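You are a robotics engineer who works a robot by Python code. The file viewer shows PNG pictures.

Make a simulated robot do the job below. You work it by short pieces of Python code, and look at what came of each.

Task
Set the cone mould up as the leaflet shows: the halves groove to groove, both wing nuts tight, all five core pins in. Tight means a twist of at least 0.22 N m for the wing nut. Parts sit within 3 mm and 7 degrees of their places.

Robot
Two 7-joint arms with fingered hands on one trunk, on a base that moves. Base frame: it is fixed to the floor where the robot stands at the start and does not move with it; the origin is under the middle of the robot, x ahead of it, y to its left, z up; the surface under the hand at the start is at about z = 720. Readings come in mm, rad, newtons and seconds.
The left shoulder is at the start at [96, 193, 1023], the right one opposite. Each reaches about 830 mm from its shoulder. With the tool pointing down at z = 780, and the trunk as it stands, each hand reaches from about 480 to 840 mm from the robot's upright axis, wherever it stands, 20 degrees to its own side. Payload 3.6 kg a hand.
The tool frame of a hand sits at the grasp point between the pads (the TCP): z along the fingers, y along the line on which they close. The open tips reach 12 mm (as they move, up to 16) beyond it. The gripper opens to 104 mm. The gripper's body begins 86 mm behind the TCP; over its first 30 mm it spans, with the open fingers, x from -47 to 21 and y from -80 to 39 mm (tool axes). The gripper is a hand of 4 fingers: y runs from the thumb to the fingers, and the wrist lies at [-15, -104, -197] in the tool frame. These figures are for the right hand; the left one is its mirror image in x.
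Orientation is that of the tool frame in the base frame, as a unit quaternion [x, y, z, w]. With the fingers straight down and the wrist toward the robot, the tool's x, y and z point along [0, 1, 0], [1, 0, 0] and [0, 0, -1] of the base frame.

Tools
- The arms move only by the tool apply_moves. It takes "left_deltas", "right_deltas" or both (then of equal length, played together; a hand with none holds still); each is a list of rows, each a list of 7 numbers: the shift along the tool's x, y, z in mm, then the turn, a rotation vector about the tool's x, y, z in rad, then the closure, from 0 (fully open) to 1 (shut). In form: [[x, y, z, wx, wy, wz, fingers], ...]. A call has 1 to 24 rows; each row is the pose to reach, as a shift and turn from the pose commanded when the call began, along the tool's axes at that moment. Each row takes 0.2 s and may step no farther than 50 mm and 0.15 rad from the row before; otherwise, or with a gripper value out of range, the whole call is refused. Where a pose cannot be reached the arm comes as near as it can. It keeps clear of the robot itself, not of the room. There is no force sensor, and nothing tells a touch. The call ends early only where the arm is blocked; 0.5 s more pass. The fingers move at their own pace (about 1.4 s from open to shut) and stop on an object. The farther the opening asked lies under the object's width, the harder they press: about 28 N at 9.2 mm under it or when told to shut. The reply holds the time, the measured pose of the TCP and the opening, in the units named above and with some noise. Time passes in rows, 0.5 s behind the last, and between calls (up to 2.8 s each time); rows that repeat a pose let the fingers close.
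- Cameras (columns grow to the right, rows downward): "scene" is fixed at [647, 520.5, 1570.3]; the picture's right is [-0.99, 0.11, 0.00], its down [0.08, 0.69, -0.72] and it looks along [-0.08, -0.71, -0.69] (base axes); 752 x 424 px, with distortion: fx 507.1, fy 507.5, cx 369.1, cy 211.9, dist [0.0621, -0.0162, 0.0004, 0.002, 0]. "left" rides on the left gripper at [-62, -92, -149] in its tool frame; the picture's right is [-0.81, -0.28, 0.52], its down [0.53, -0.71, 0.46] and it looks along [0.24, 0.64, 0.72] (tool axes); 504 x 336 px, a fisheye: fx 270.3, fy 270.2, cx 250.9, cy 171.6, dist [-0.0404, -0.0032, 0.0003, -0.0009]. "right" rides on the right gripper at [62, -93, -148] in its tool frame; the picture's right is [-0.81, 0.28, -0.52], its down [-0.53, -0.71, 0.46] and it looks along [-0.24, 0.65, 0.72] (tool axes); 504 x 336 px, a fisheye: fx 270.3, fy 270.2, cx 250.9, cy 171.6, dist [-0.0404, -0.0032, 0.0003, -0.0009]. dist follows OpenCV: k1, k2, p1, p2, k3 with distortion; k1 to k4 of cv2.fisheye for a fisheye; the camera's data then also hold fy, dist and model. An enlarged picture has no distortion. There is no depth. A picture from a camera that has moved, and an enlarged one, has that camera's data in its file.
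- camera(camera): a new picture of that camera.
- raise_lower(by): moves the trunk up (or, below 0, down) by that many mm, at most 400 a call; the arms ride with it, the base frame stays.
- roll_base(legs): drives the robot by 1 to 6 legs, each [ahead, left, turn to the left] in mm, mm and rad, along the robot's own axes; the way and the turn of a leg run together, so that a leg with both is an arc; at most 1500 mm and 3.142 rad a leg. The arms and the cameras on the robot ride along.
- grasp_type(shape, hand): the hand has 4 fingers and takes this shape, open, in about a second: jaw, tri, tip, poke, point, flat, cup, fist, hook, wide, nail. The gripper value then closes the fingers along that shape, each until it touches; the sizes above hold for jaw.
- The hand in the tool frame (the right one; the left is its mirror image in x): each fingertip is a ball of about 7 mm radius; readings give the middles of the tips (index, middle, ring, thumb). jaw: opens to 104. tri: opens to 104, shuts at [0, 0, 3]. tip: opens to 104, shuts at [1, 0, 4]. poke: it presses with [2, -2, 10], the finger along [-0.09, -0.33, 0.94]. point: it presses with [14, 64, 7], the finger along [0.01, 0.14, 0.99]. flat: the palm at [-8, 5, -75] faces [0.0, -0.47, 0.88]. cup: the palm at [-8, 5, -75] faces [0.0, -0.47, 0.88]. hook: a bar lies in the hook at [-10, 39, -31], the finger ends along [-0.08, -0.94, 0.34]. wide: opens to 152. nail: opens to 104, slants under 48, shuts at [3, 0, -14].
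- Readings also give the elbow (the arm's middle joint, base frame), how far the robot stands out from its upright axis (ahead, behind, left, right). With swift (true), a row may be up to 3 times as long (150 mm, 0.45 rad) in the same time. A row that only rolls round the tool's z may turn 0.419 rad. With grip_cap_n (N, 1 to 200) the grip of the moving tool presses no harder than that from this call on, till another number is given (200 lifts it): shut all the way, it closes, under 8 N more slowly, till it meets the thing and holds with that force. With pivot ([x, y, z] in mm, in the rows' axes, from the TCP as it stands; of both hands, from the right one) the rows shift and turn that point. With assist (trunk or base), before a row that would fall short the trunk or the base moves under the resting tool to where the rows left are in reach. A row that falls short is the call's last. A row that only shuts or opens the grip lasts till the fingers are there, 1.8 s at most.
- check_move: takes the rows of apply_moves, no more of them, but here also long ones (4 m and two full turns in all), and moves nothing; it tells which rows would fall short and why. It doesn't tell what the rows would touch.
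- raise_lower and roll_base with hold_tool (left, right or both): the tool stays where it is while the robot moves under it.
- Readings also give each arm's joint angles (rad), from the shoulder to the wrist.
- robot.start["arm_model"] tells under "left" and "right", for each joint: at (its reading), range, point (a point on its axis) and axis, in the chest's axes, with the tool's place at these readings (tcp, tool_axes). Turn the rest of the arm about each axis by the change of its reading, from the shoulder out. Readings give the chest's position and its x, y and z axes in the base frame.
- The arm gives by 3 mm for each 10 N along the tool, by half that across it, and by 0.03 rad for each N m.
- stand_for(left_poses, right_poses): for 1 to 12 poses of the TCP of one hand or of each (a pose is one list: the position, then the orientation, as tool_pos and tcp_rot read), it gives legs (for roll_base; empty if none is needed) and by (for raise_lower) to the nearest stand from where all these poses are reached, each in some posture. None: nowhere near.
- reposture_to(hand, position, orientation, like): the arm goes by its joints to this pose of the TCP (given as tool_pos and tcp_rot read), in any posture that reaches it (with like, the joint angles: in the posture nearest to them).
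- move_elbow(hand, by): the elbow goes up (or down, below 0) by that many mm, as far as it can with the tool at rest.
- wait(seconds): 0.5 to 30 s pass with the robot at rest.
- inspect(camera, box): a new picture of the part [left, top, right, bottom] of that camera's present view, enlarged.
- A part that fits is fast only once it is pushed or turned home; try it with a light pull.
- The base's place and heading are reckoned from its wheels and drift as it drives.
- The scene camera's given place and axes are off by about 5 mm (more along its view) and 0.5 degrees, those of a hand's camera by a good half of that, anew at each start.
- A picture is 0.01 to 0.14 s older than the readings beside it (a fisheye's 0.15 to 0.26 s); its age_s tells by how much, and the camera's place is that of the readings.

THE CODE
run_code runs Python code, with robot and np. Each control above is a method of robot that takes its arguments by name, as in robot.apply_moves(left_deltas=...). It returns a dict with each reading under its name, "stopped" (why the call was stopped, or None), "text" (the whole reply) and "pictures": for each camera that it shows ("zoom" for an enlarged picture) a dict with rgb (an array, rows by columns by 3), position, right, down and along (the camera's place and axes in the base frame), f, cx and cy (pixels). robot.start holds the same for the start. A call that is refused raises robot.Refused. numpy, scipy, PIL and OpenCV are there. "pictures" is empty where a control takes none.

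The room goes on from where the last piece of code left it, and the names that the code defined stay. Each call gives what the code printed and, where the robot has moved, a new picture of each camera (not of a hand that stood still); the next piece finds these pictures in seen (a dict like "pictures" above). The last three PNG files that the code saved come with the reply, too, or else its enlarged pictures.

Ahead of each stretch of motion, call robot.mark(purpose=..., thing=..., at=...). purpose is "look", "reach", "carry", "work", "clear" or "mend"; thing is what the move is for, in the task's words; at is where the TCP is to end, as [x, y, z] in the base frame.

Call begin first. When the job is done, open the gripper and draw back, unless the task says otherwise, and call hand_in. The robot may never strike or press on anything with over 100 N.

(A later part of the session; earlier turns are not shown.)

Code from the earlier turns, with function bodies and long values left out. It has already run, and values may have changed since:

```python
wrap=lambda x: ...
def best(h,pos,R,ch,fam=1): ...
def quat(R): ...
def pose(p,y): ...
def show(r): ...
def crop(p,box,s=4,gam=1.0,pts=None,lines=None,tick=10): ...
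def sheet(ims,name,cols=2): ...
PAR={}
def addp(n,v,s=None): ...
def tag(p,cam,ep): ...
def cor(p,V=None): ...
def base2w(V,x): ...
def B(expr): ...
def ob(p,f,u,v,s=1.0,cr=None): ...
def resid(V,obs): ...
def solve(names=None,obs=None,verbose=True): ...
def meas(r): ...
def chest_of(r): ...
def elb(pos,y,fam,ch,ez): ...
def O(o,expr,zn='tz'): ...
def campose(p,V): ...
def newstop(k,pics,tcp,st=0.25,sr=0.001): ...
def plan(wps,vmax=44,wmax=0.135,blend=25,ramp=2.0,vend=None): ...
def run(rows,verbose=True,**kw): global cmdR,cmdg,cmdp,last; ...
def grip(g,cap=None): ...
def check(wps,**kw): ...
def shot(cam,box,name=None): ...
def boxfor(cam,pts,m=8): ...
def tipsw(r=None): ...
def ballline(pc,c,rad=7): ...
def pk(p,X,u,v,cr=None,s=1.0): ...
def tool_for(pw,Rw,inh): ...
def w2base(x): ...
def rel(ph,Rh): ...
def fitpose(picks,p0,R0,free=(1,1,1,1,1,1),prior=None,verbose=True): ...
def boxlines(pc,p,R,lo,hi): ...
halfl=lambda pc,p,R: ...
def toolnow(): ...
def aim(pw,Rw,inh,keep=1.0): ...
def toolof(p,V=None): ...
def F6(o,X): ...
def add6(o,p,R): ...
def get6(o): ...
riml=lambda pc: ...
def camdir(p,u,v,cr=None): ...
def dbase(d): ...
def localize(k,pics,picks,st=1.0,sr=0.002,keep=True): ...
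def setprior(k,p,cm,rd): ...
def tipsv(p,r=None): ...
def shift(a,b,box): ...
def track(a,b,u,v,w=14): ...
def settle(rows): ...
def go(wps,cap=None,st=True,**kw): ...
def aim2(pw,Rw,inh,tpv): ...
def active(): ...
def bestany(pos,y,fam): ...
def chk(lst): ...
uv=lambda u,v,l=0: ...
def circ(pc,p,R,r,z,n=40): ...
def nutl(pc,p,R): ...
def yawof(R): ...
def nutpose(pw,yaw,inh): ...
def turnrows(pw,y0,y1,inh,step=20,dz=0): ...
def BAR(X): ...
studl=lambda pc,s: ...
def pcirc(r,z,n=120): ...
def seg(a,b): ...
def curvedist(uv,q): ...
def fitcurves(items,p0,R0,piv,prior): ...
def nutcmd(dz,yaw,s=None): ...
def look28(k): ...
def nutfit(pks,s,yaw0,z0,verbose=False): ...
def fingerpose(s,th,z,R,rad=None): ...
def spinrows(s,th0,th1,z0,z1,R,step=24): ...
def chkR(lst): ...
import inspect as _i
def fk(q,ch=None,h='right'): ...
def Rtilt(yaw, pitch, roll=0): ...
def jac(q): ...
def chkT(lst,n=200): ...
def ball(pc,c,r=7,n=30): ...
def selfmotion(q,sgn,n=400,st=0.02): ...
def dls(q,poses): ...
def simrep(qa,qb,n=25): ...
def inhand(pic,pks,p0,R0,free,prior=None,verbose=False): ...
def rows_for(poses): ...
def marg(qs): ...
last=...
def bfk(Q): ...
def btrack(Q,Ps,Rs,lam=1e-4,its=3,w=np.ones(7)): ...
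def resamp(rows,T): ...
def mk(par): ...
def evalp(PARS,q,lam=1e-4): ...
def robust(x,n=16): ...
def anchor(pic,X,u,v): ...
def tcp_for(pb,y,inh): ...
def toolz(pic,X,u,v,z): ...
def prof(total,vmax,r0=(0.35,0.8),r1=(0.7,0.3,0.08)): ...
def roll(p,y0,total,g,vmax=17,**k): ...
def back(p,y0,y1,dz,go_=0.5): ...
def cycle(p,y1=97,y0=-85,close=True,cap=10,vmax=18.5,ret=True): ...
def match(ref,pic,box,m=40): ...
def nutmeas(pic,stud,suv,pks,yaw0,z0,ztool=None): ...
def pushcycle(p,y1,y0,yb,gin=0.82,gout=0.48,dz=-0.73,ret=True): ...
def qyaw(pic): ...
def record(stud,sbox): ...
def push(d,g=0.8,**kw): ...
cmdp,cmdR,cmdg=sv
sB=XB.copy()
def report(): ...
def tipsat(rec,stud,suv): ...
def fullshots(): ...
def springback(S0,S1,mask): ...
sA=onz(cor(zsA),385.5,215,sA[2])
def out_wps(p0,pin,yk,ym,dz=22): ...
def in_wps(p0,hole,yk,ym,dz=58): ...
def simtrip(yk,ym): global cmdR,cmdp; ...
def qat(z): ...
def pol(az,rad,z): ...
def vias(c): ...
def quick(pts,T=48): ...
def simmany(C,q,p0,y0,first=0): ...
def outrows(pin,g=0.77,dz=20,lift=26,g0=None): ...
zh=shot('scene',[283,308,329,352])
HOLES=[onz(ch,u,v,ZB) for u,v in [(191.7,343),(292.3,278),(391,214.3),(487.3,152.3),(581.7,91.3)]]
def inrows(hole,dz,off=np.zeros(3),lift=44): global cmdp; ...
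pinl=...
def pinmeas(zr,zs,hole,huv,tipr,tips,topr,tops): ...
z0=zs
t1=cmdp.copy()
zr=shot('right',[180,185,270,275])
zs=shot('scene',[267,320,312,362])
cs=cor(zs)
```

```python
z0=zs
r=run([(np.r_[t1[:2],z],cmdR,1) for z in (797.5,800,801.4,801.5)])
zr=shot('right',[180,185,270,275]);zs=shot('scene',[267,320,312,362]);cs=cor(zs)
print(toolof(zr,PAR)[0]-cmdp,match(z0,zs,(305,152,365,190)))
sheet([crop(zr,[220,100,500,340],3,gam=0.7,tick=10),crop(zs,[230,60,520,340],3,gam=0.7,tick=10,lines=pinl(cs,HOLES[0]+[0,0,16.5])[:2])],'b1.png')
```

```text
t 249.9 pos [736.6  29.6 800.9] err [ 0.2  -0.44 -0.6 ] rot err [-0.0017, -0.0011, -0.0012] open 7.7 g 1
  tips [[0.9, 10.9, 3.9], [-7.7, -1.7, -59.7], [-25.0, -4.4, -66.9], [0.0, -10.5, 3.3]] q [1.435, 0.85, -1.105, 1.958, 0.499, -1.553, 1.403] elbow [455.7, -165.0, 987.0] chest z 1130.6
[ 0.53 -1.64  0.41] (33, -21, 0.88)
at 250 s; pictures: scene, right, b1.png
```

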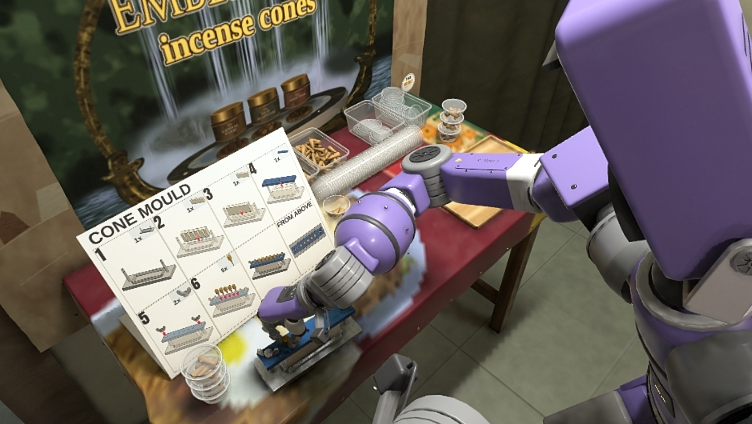

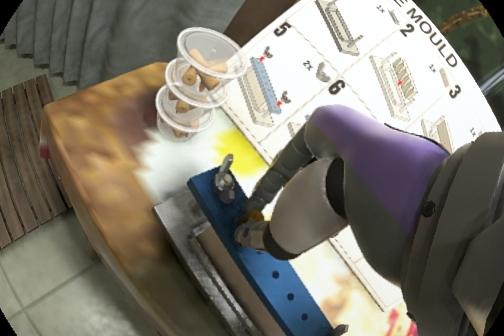

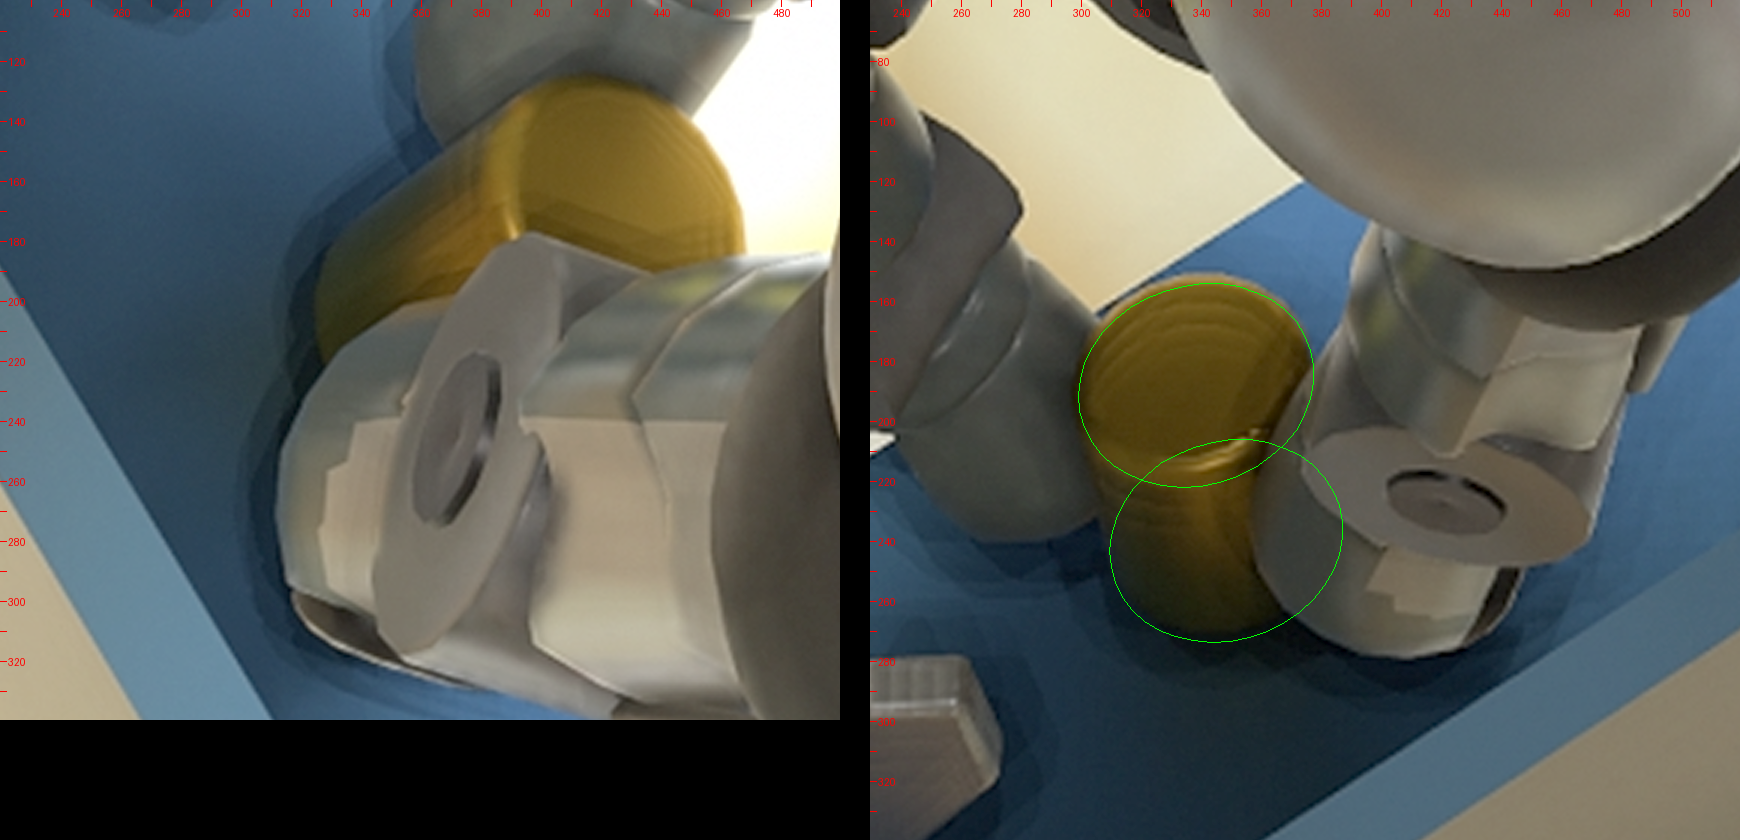

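```python
r=run([(np.r_[t1[:2],z],cmdR,1) for z in (799,795.5,792,790,789.9)],verbose=False)
zp=shot('scene',[267,320,312,362]);print('press err',meas(r)[0]-cmdp,r['stopped'])
cmdp=np.r_[t1[:2],789.9]
zneu=meas(r)[0][2]
r=run([(np.r_[t1[:2],z],cmdR,1) for z in (794,798.5,800.6,800.7)])
zs=shot('scene',[267,320,312,362]);cs=cor(zs)
sheet([crop(z_,[230,60,520,340],3,gam=0.7,tick=10,lines=pinl(cs,HOLES[0]+[0,0,16.5])[:2]) for z_ in (zp,zs)],'b1.png')
```

```text
!! None time: 251.4
left_tool_pos: [712.1, 426.4, 1095.9]
left_tcp_rot: [0.704, 0.71, -0.001, 0.0]
left_opening: 103.6
left_shape: jaw
left_fingertips: [[-6.0, 57.8, 2.5], [11.0, 59.1, 3.8], [28.6, 60.3, -0.4], [0.0, -58.7, 2.1]]
left_joint angles: [1.911, 0.693, -0.668, 1.962, 1.047, -2.005, 0.855]
left_elbow: [517.0, 622.1, 1092.0]
right_tool_pos: [737.1, 35.1, 797.7]
right_tcp_rot: [0.842, 0.539, 0.004
press err [0.7  5.06 7.8 ] None
t 252.8 pos [735.2  34.5 799.9] err [-1.2   4.46 -0.8 ] rot err [0.0006, 0.0028, 0.0044] open 1.5 g 1
  tips [[3.1, -0.2, 1.5], [-9.3, -2.5, -58.2], [-24.4, -5.2, -66.1], [-3.0, 3.1, -0.8]] q [1.428, 0.843, -1.1, 1.958, 0.496, -1.555, 1.403] elbow [457.2, -164.0, 982.8] chest z 1130.1
at 253 s; pictures: scene, right, b1.png
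```

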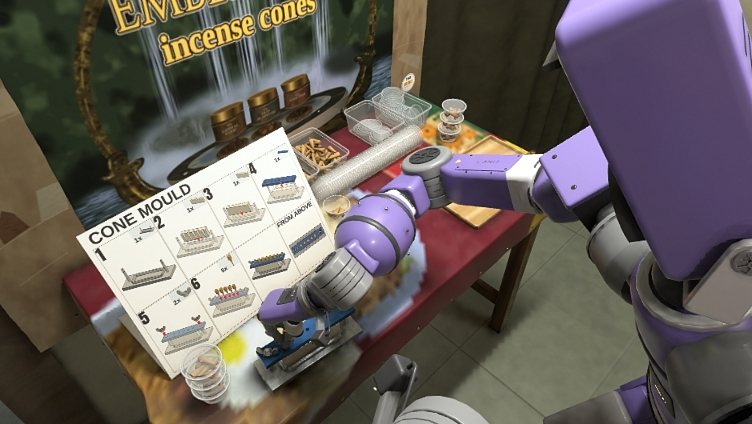

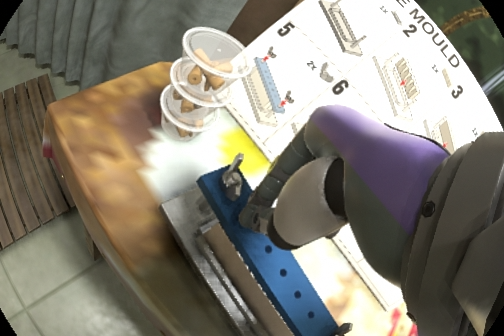

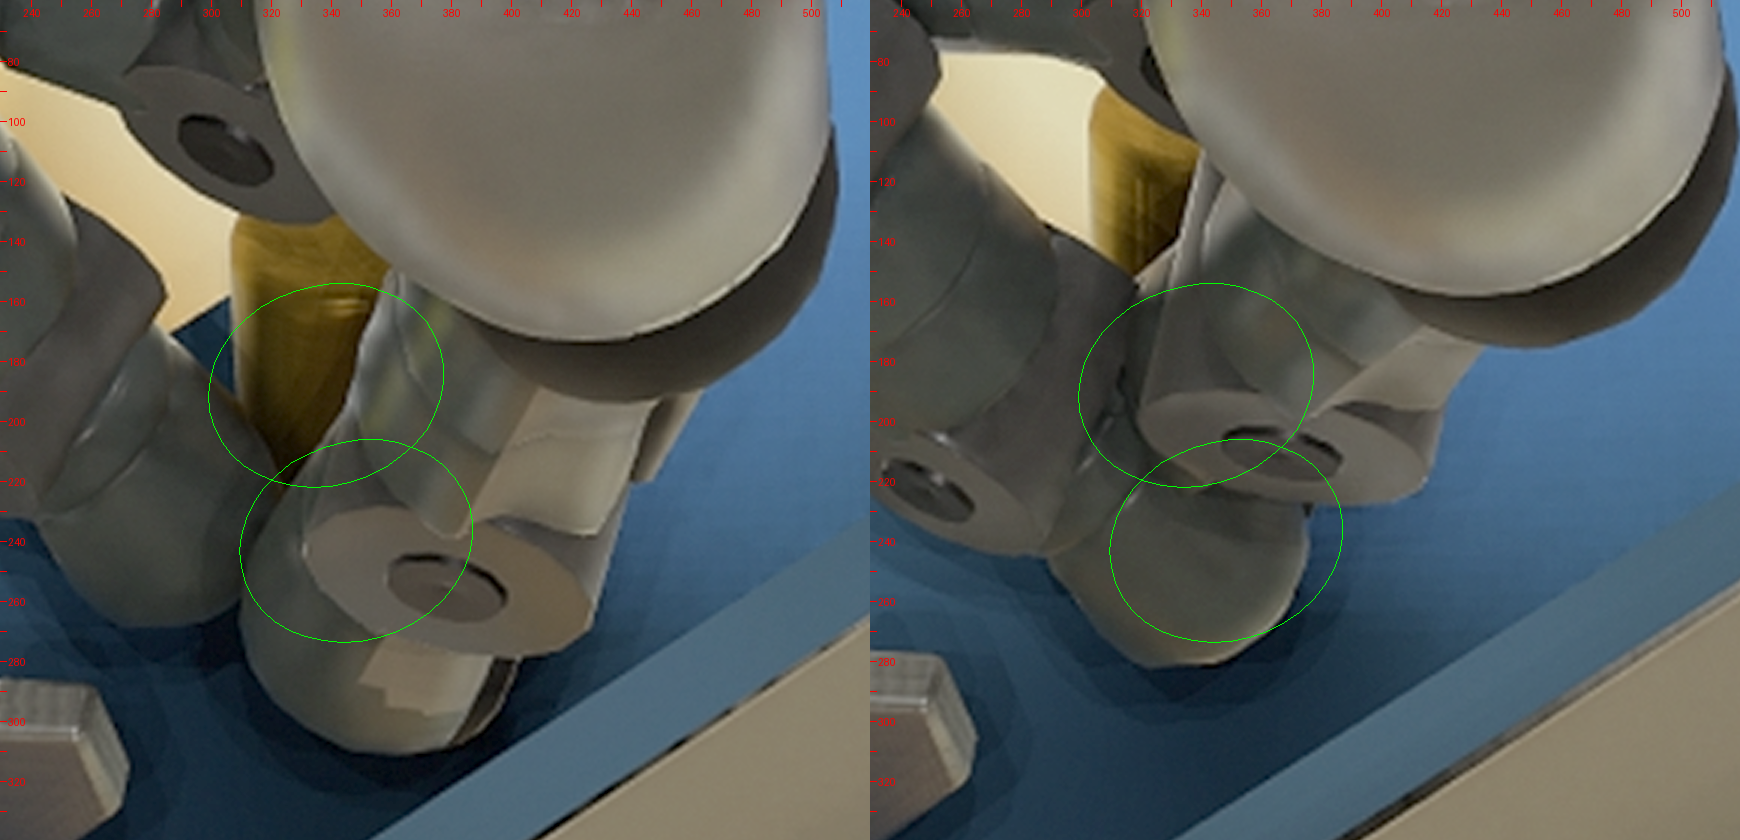

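```python
print(last['text'])
zr=shot('right',[200,150,320,270]);zs=shot('scene',[255,300,325,370]);zm=shot('scene',[250,290,365,392]);cs=cor(zs)
tp,tR=meas(last);tv=np.array(last['right_fingertips'])@tR.T+tp
crop(zr,[0,0,504,504],3,gam=0.6,tick=10).save('b1.png')
crop(zs,[200,40,560,400],4,gam=0.6,tick=10,lines=studl(cs,sB)[:1]+[circ(cs,h,np.eye(3),3.5,0) for h in HOLES]).save('b2.png')
cm=cor(zm);crop(zm,[120,0,630,421],3,gam=0.7,tick=0,lines=studl(cm,sB)[:1]+studl(cm,sA)[:1]+[circ(cm,h,np.eye(3),3.5,0) for h in HOLES]).save('b3.png')
```

```text
time: 252.8
left_tool_pos: [713.4, 424.8, 1094.9]
left_tcp_rot: [0.704, 0.71, -0.001, 0.0]
left_opening: 103.6
left_shape: jaw
left_fingertips: [[-6.0, 57.8, 2.5], [11.0, 59.1, 3.8], [28.6, 60.3, -0.4], [0.0, -58.7, 2.1]]
left_joint angles: [1.911, 0.693, -0.668, 1.962, 1.047, -2.005, 0.855]
left_elbow: [517.0, 622.1, 1092.0]
right_tool_pos: [735.2, 34.5, 799.9]
right_tcp_rot: [0.842, 0.539, -0.001, -0.001]
right_opening: 1.5
right_shape: tip
right_fingertips: [[3.1, -0.2, 1.5], [-9.3, -2.5, -58.2], [-24.4, -5.2, -66.1], [-3.0, 3.1, -0.8]]
right_joint angles: [1.428, 0.843, -1.1, 1.958, 0.496, -1.555, 1.403]
right_elbow: [457.2, -164.0, 982.8]
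right joints allow a turn about the tool's z of: [1.745, -3.84]
trunk travel left (down, up): [-352.0, 184.0]
robot x, y, heading: [191.7, 241.1, 0.012]
stands out: [600.0, 273.0, 456.0, 482.0]
chest position: [253.1, 243.6, 1130.1]
chest axes: [[0.8522, 0.0067, -0.5231], [-0.0081, 1.0, -0.0004], [0.5231, 0.0046, 0.8522]]
at 253 s; pictures: b1.png, b2.png, b3.png
```

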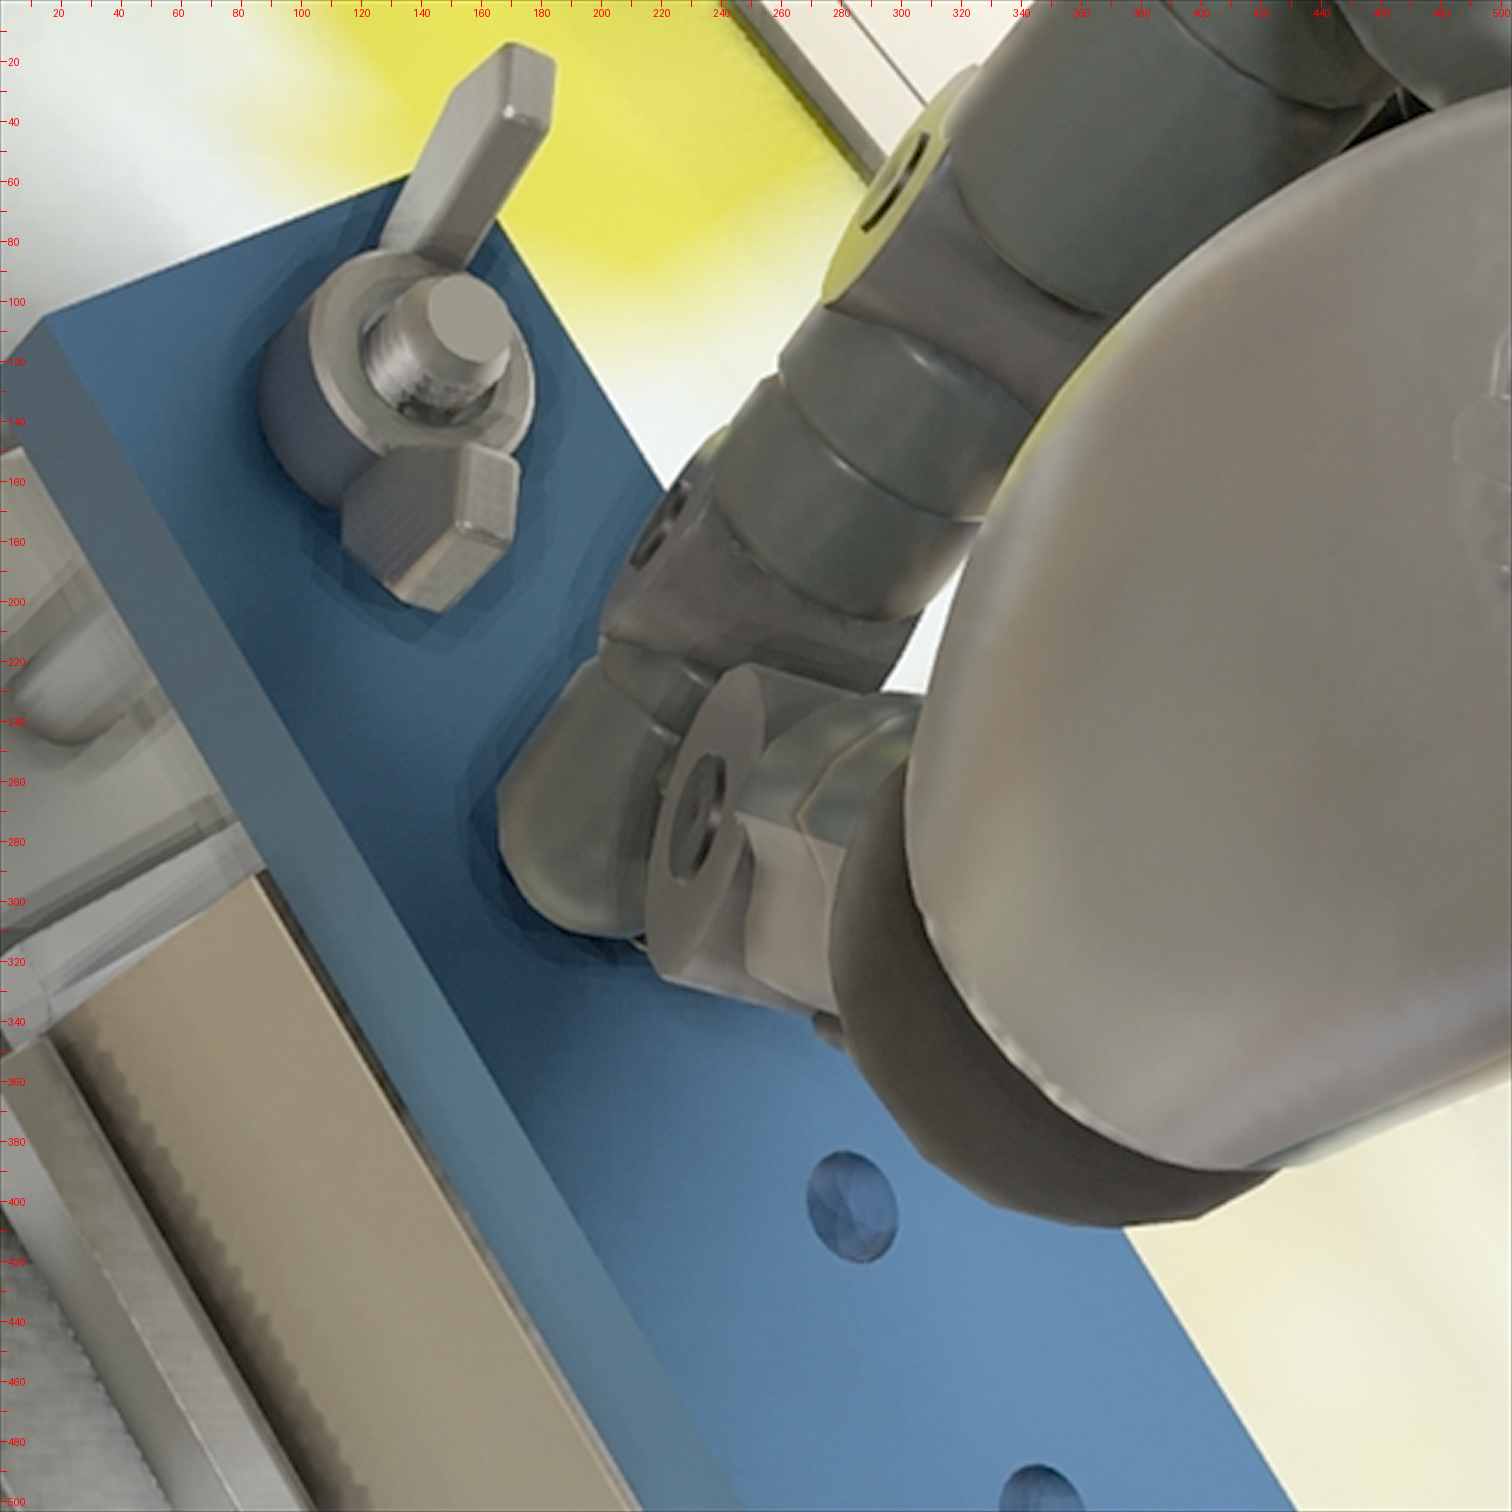

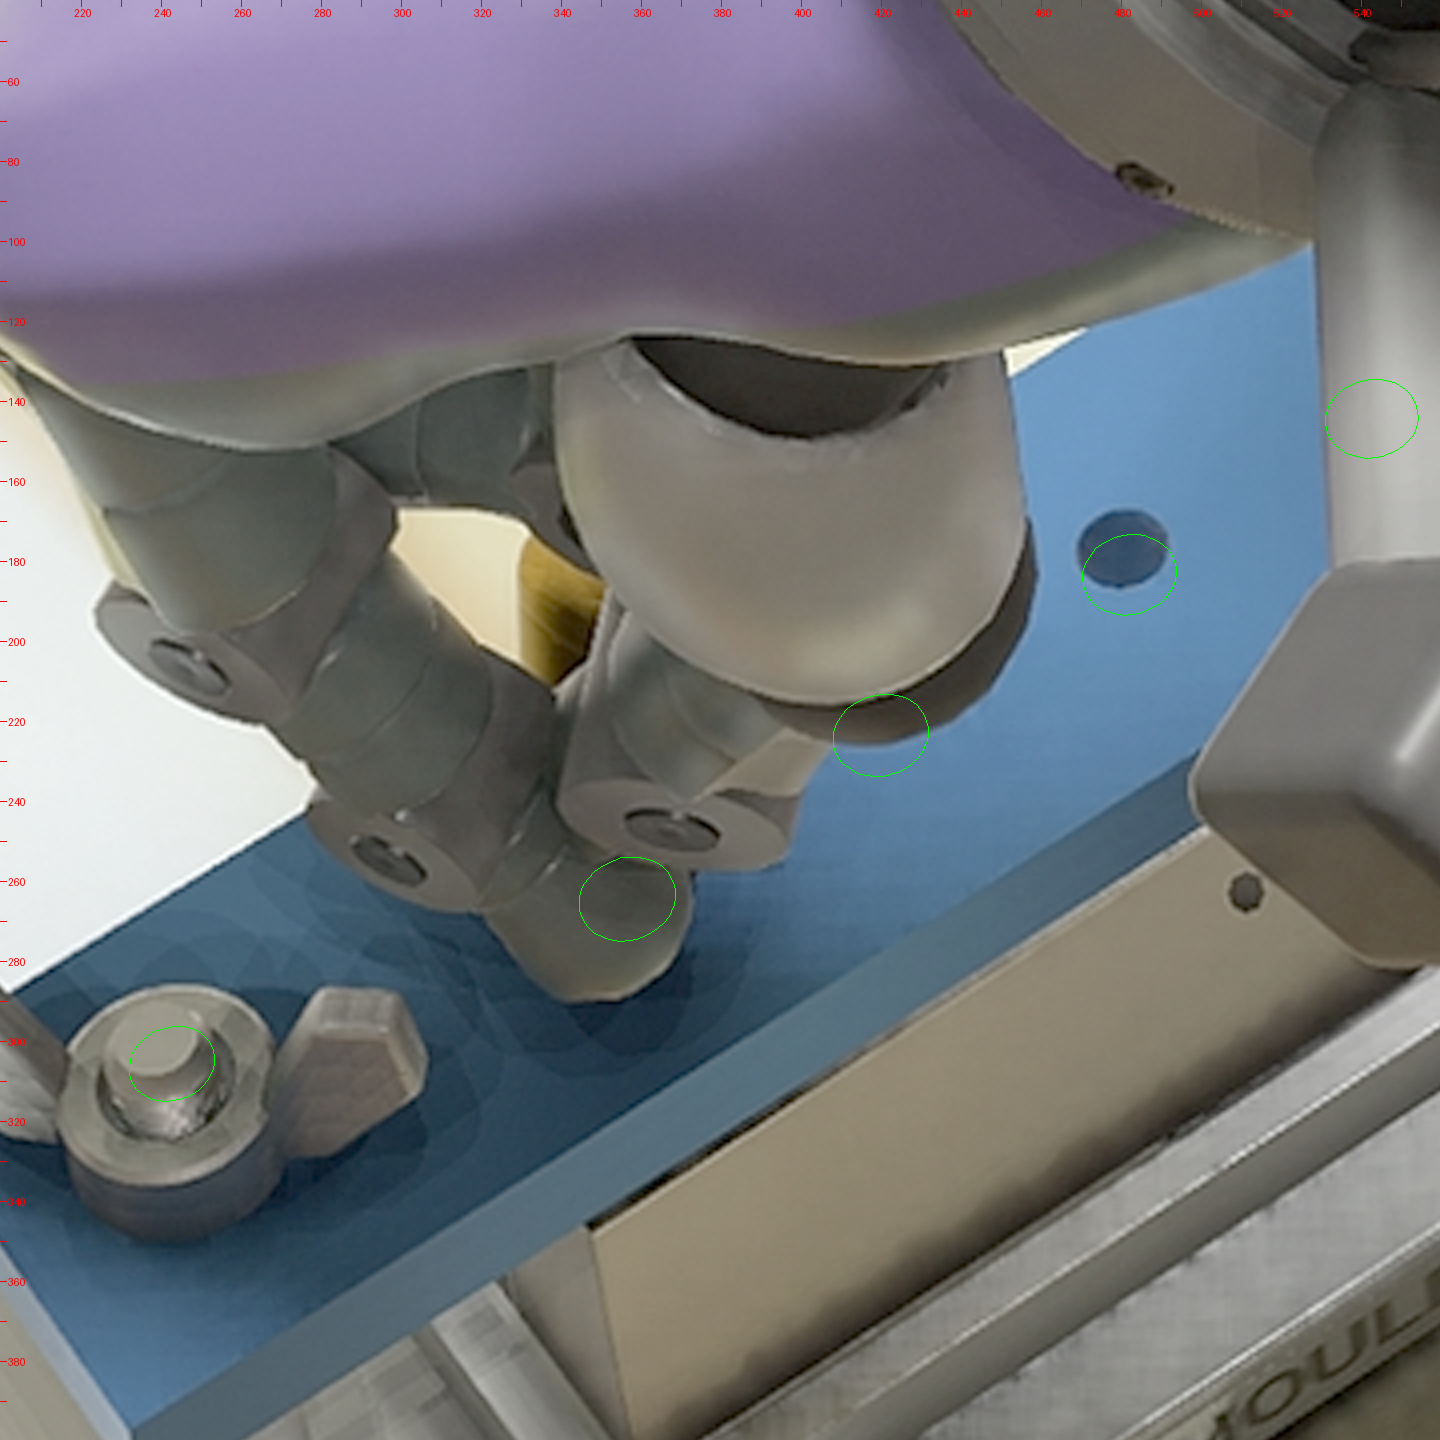

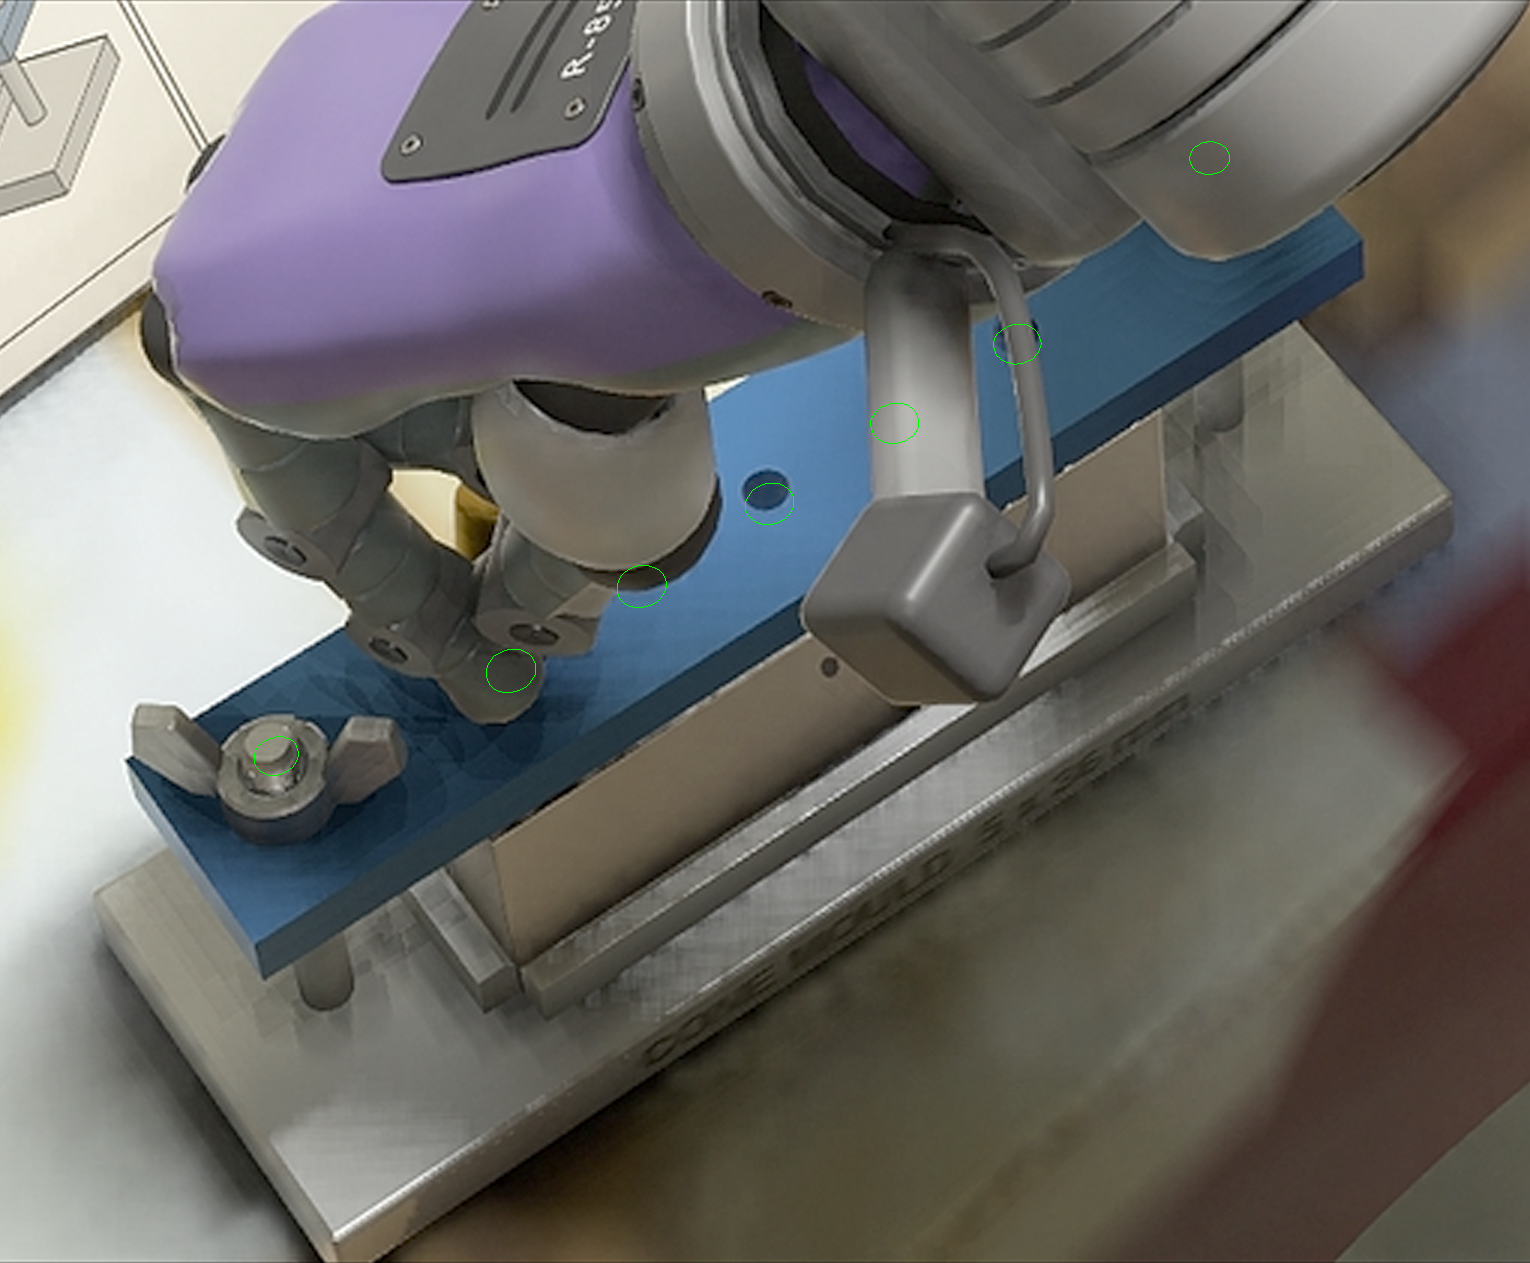

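```python
robot.mark(purpose='mend',thing='first core pin',at=[737,36,801])
p1=np.array([736.8,36.5,801.0])
r=run([(cmdp+(p1-cmdp)*0.55,cmdR,1),(p1,cmdR,0.95),(p1,cmdR,0.7)],grip_cap_n=12)
zr=shot('right',[200,150,320,270]);zs=shot('scene',[255,300,325,370]);zm=shot('scene',[250,290,365,392]);cs=cor(zs)
crop(zr,[0,0,504,504],2,gam=0.6,tick=10).save('b1.png')
crop(zs,[200,100,560,400],4,gam=0.6,tick=10,lines=studl(cs,sB)[:1]+[circ(cs,h,np.eye(3),3.5,0) for h in HOLES]).save('b2.png')
```

```text
t 254.4 pos [736.5  36.6 802. ] err [-0.3  0.1  1. ] rot err [-0.0028, 0.0006, -0.0012] open 33.0 g 0.7
  tips [[0.4, 23.5, 3.9], [-8.3, -3.7, -47.4], [-25.1, -7.3, -56.2], [-0.1, -23.9, 2.9]] q [1.454, 0.838, -1.126, 1.957, 0.503, -1.564, 1.421] elbow [460.2, -161.6, 986.7] chest z 1129.7
at 254 s; pictures: scene, right, b1.png, b2.png
```

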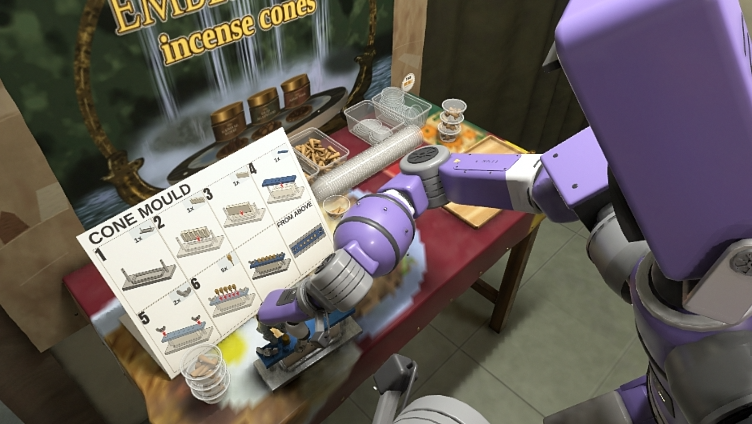

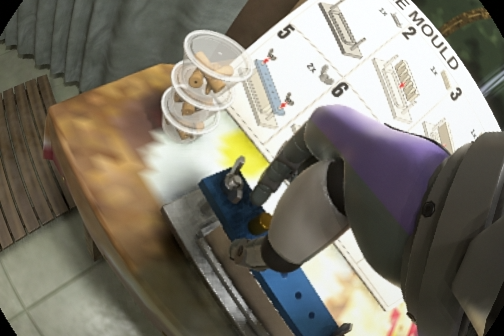

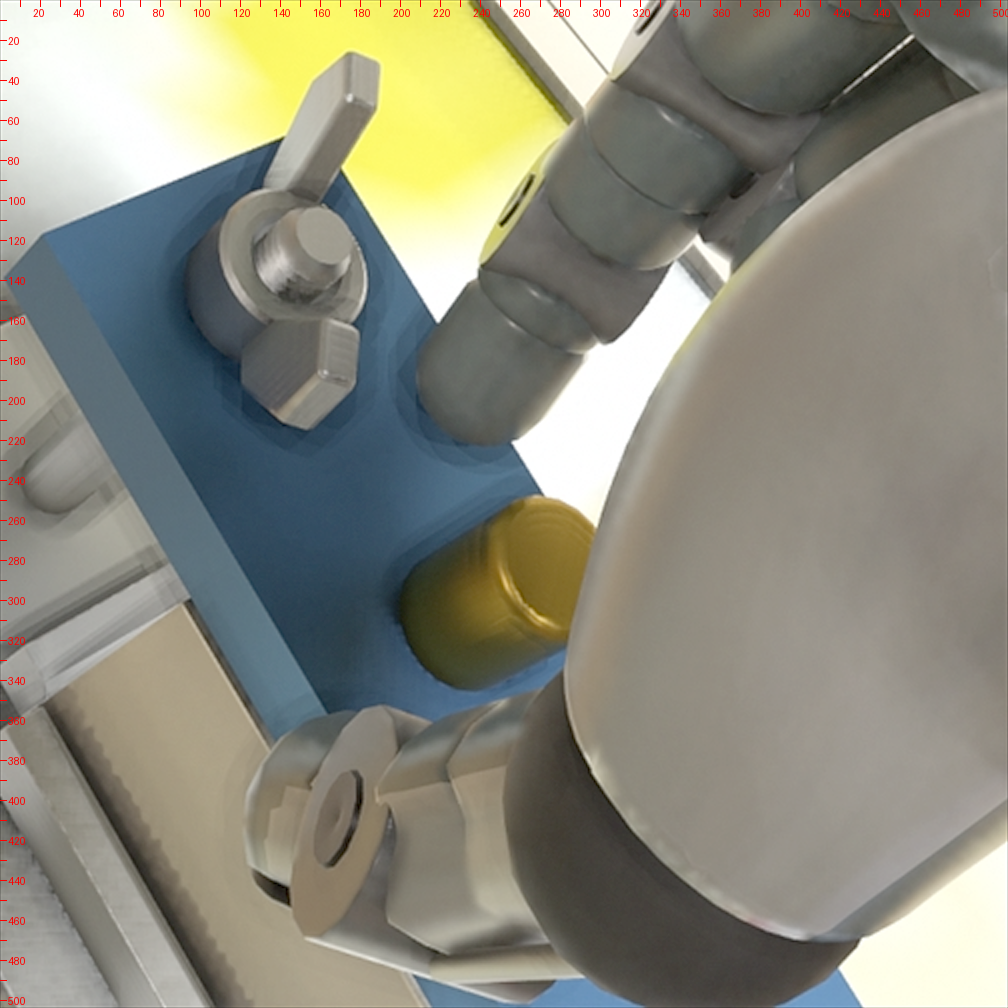

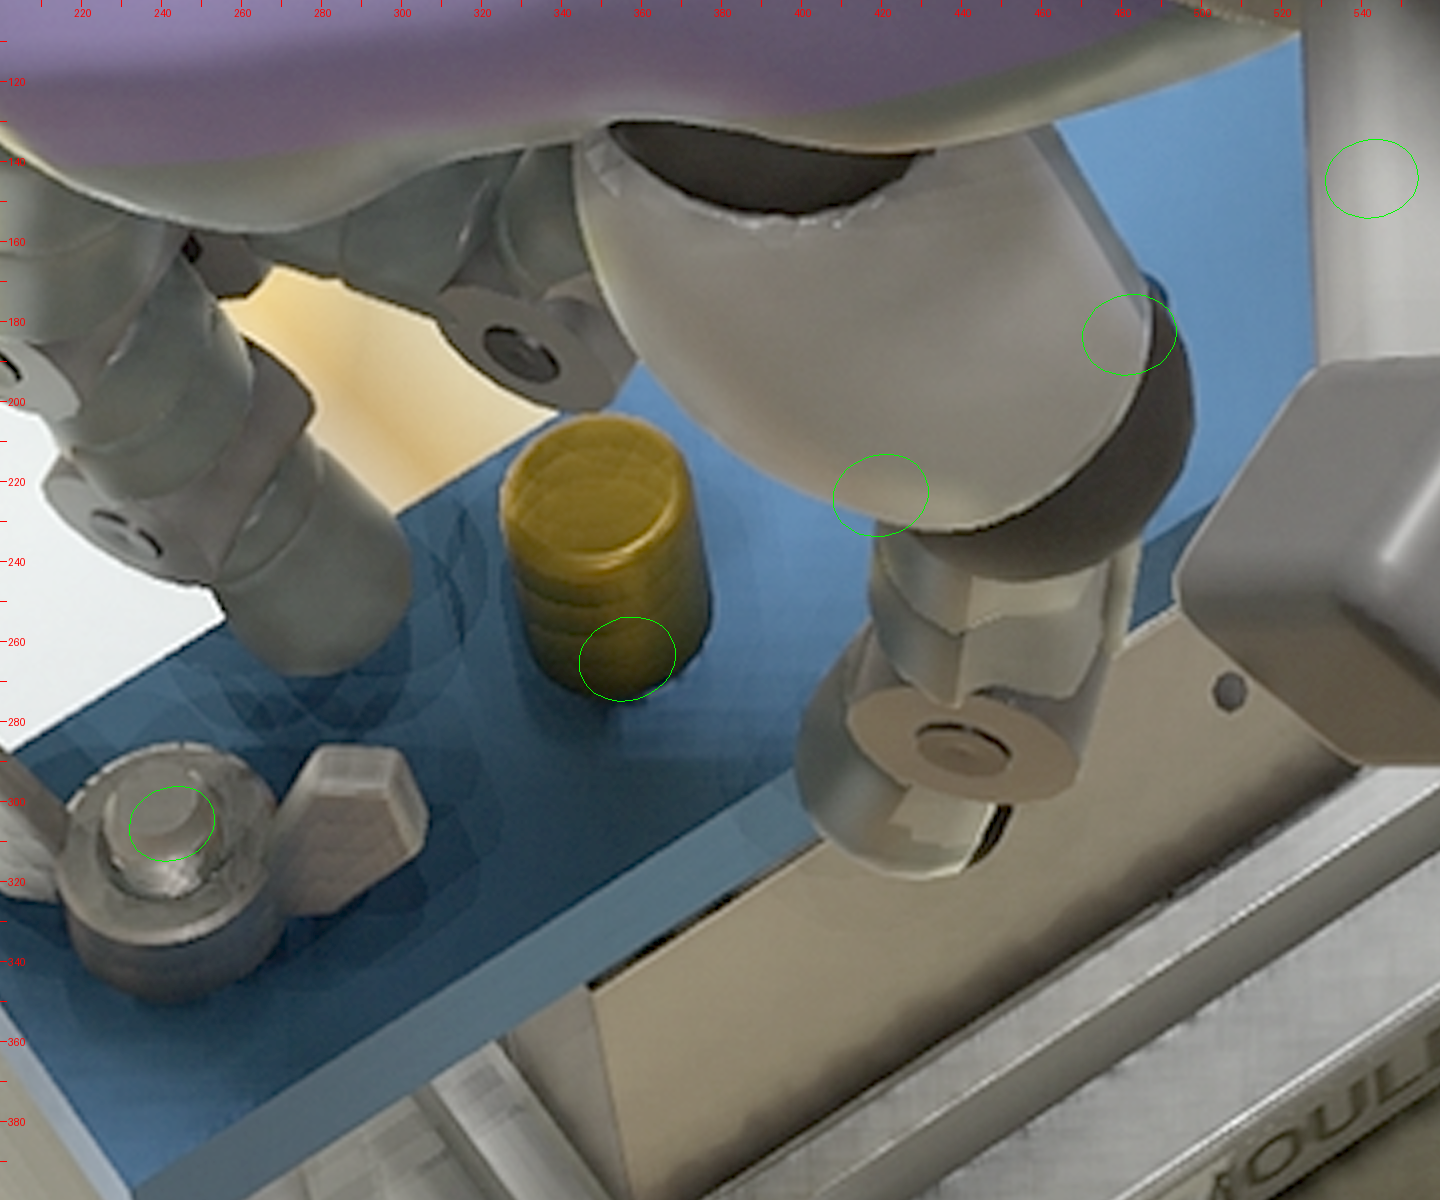

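```python
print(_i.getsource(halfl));print({k:round(v,2) for k,v in PAR.items() if '_' not in k})
zh2=shot('scene',[283,308,329,352]);ze=shot('scene',[262,350,302,385]);zf=shot('scene',[315,312,355,347])
sheet([crop(zh,[130,150,620,421],2,gam=0.7,tick=10),crop(zh2,[130,150,620,421],2,gam=0.7,tick=10)],'b1.png')
crop(ze,[130,0,620,421],3,gam=0.6,tick=10).save('b2.png')
crop(zf,[130,0,620,421],3,gam=0.6,tick=10).save('b3.png')
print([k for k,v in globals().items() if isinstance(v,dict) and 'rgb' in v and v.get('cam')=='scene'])
```

```text
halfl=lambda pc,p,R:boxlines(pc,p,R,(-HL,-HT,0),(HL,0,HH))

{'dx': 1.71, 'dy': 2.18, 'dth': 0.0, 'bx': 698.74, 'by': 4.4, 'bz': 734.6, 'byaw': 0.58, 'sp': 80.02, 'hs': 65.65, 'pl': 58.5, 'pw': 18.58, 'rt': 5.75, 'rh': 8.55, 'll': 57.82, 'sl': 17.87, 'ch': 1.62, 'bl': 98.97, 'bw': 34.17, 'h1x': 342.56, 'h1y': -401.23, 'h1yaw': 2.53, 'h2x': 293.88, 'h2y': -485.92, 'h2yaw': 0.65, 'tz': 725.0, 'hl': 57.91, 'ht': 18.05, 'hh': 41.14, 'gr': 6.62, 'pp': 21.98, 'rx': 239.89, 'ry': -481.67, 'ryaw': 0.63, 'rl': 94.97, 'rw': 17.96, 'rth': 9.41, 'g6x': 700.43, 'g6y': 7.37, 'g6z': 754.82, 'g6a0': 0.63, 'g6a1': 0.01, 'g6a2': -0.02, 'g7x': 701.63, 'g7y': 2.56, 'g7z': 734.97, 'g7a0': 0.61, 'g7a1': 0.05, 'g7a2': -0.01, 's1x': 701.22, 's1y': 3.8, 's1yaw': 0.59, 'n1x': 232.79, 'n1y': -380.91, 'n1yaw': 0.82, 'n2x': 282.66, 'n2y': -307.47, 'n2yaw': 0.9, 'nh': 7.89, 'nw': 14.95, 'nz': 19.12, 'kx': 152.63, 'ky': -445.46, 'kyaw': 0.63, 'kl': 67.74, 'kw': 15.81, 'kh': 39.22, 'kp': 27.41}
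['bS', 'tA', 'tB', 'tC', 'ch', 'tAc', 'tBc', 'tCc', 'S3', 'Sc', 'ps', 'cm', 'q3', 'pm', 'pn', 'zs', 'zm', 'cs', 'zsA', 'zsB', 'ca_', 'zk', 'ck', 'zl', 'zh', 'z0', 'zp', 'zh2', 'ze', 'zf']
at 254 s; pictures: b1.png, b2.png, b3.png
```

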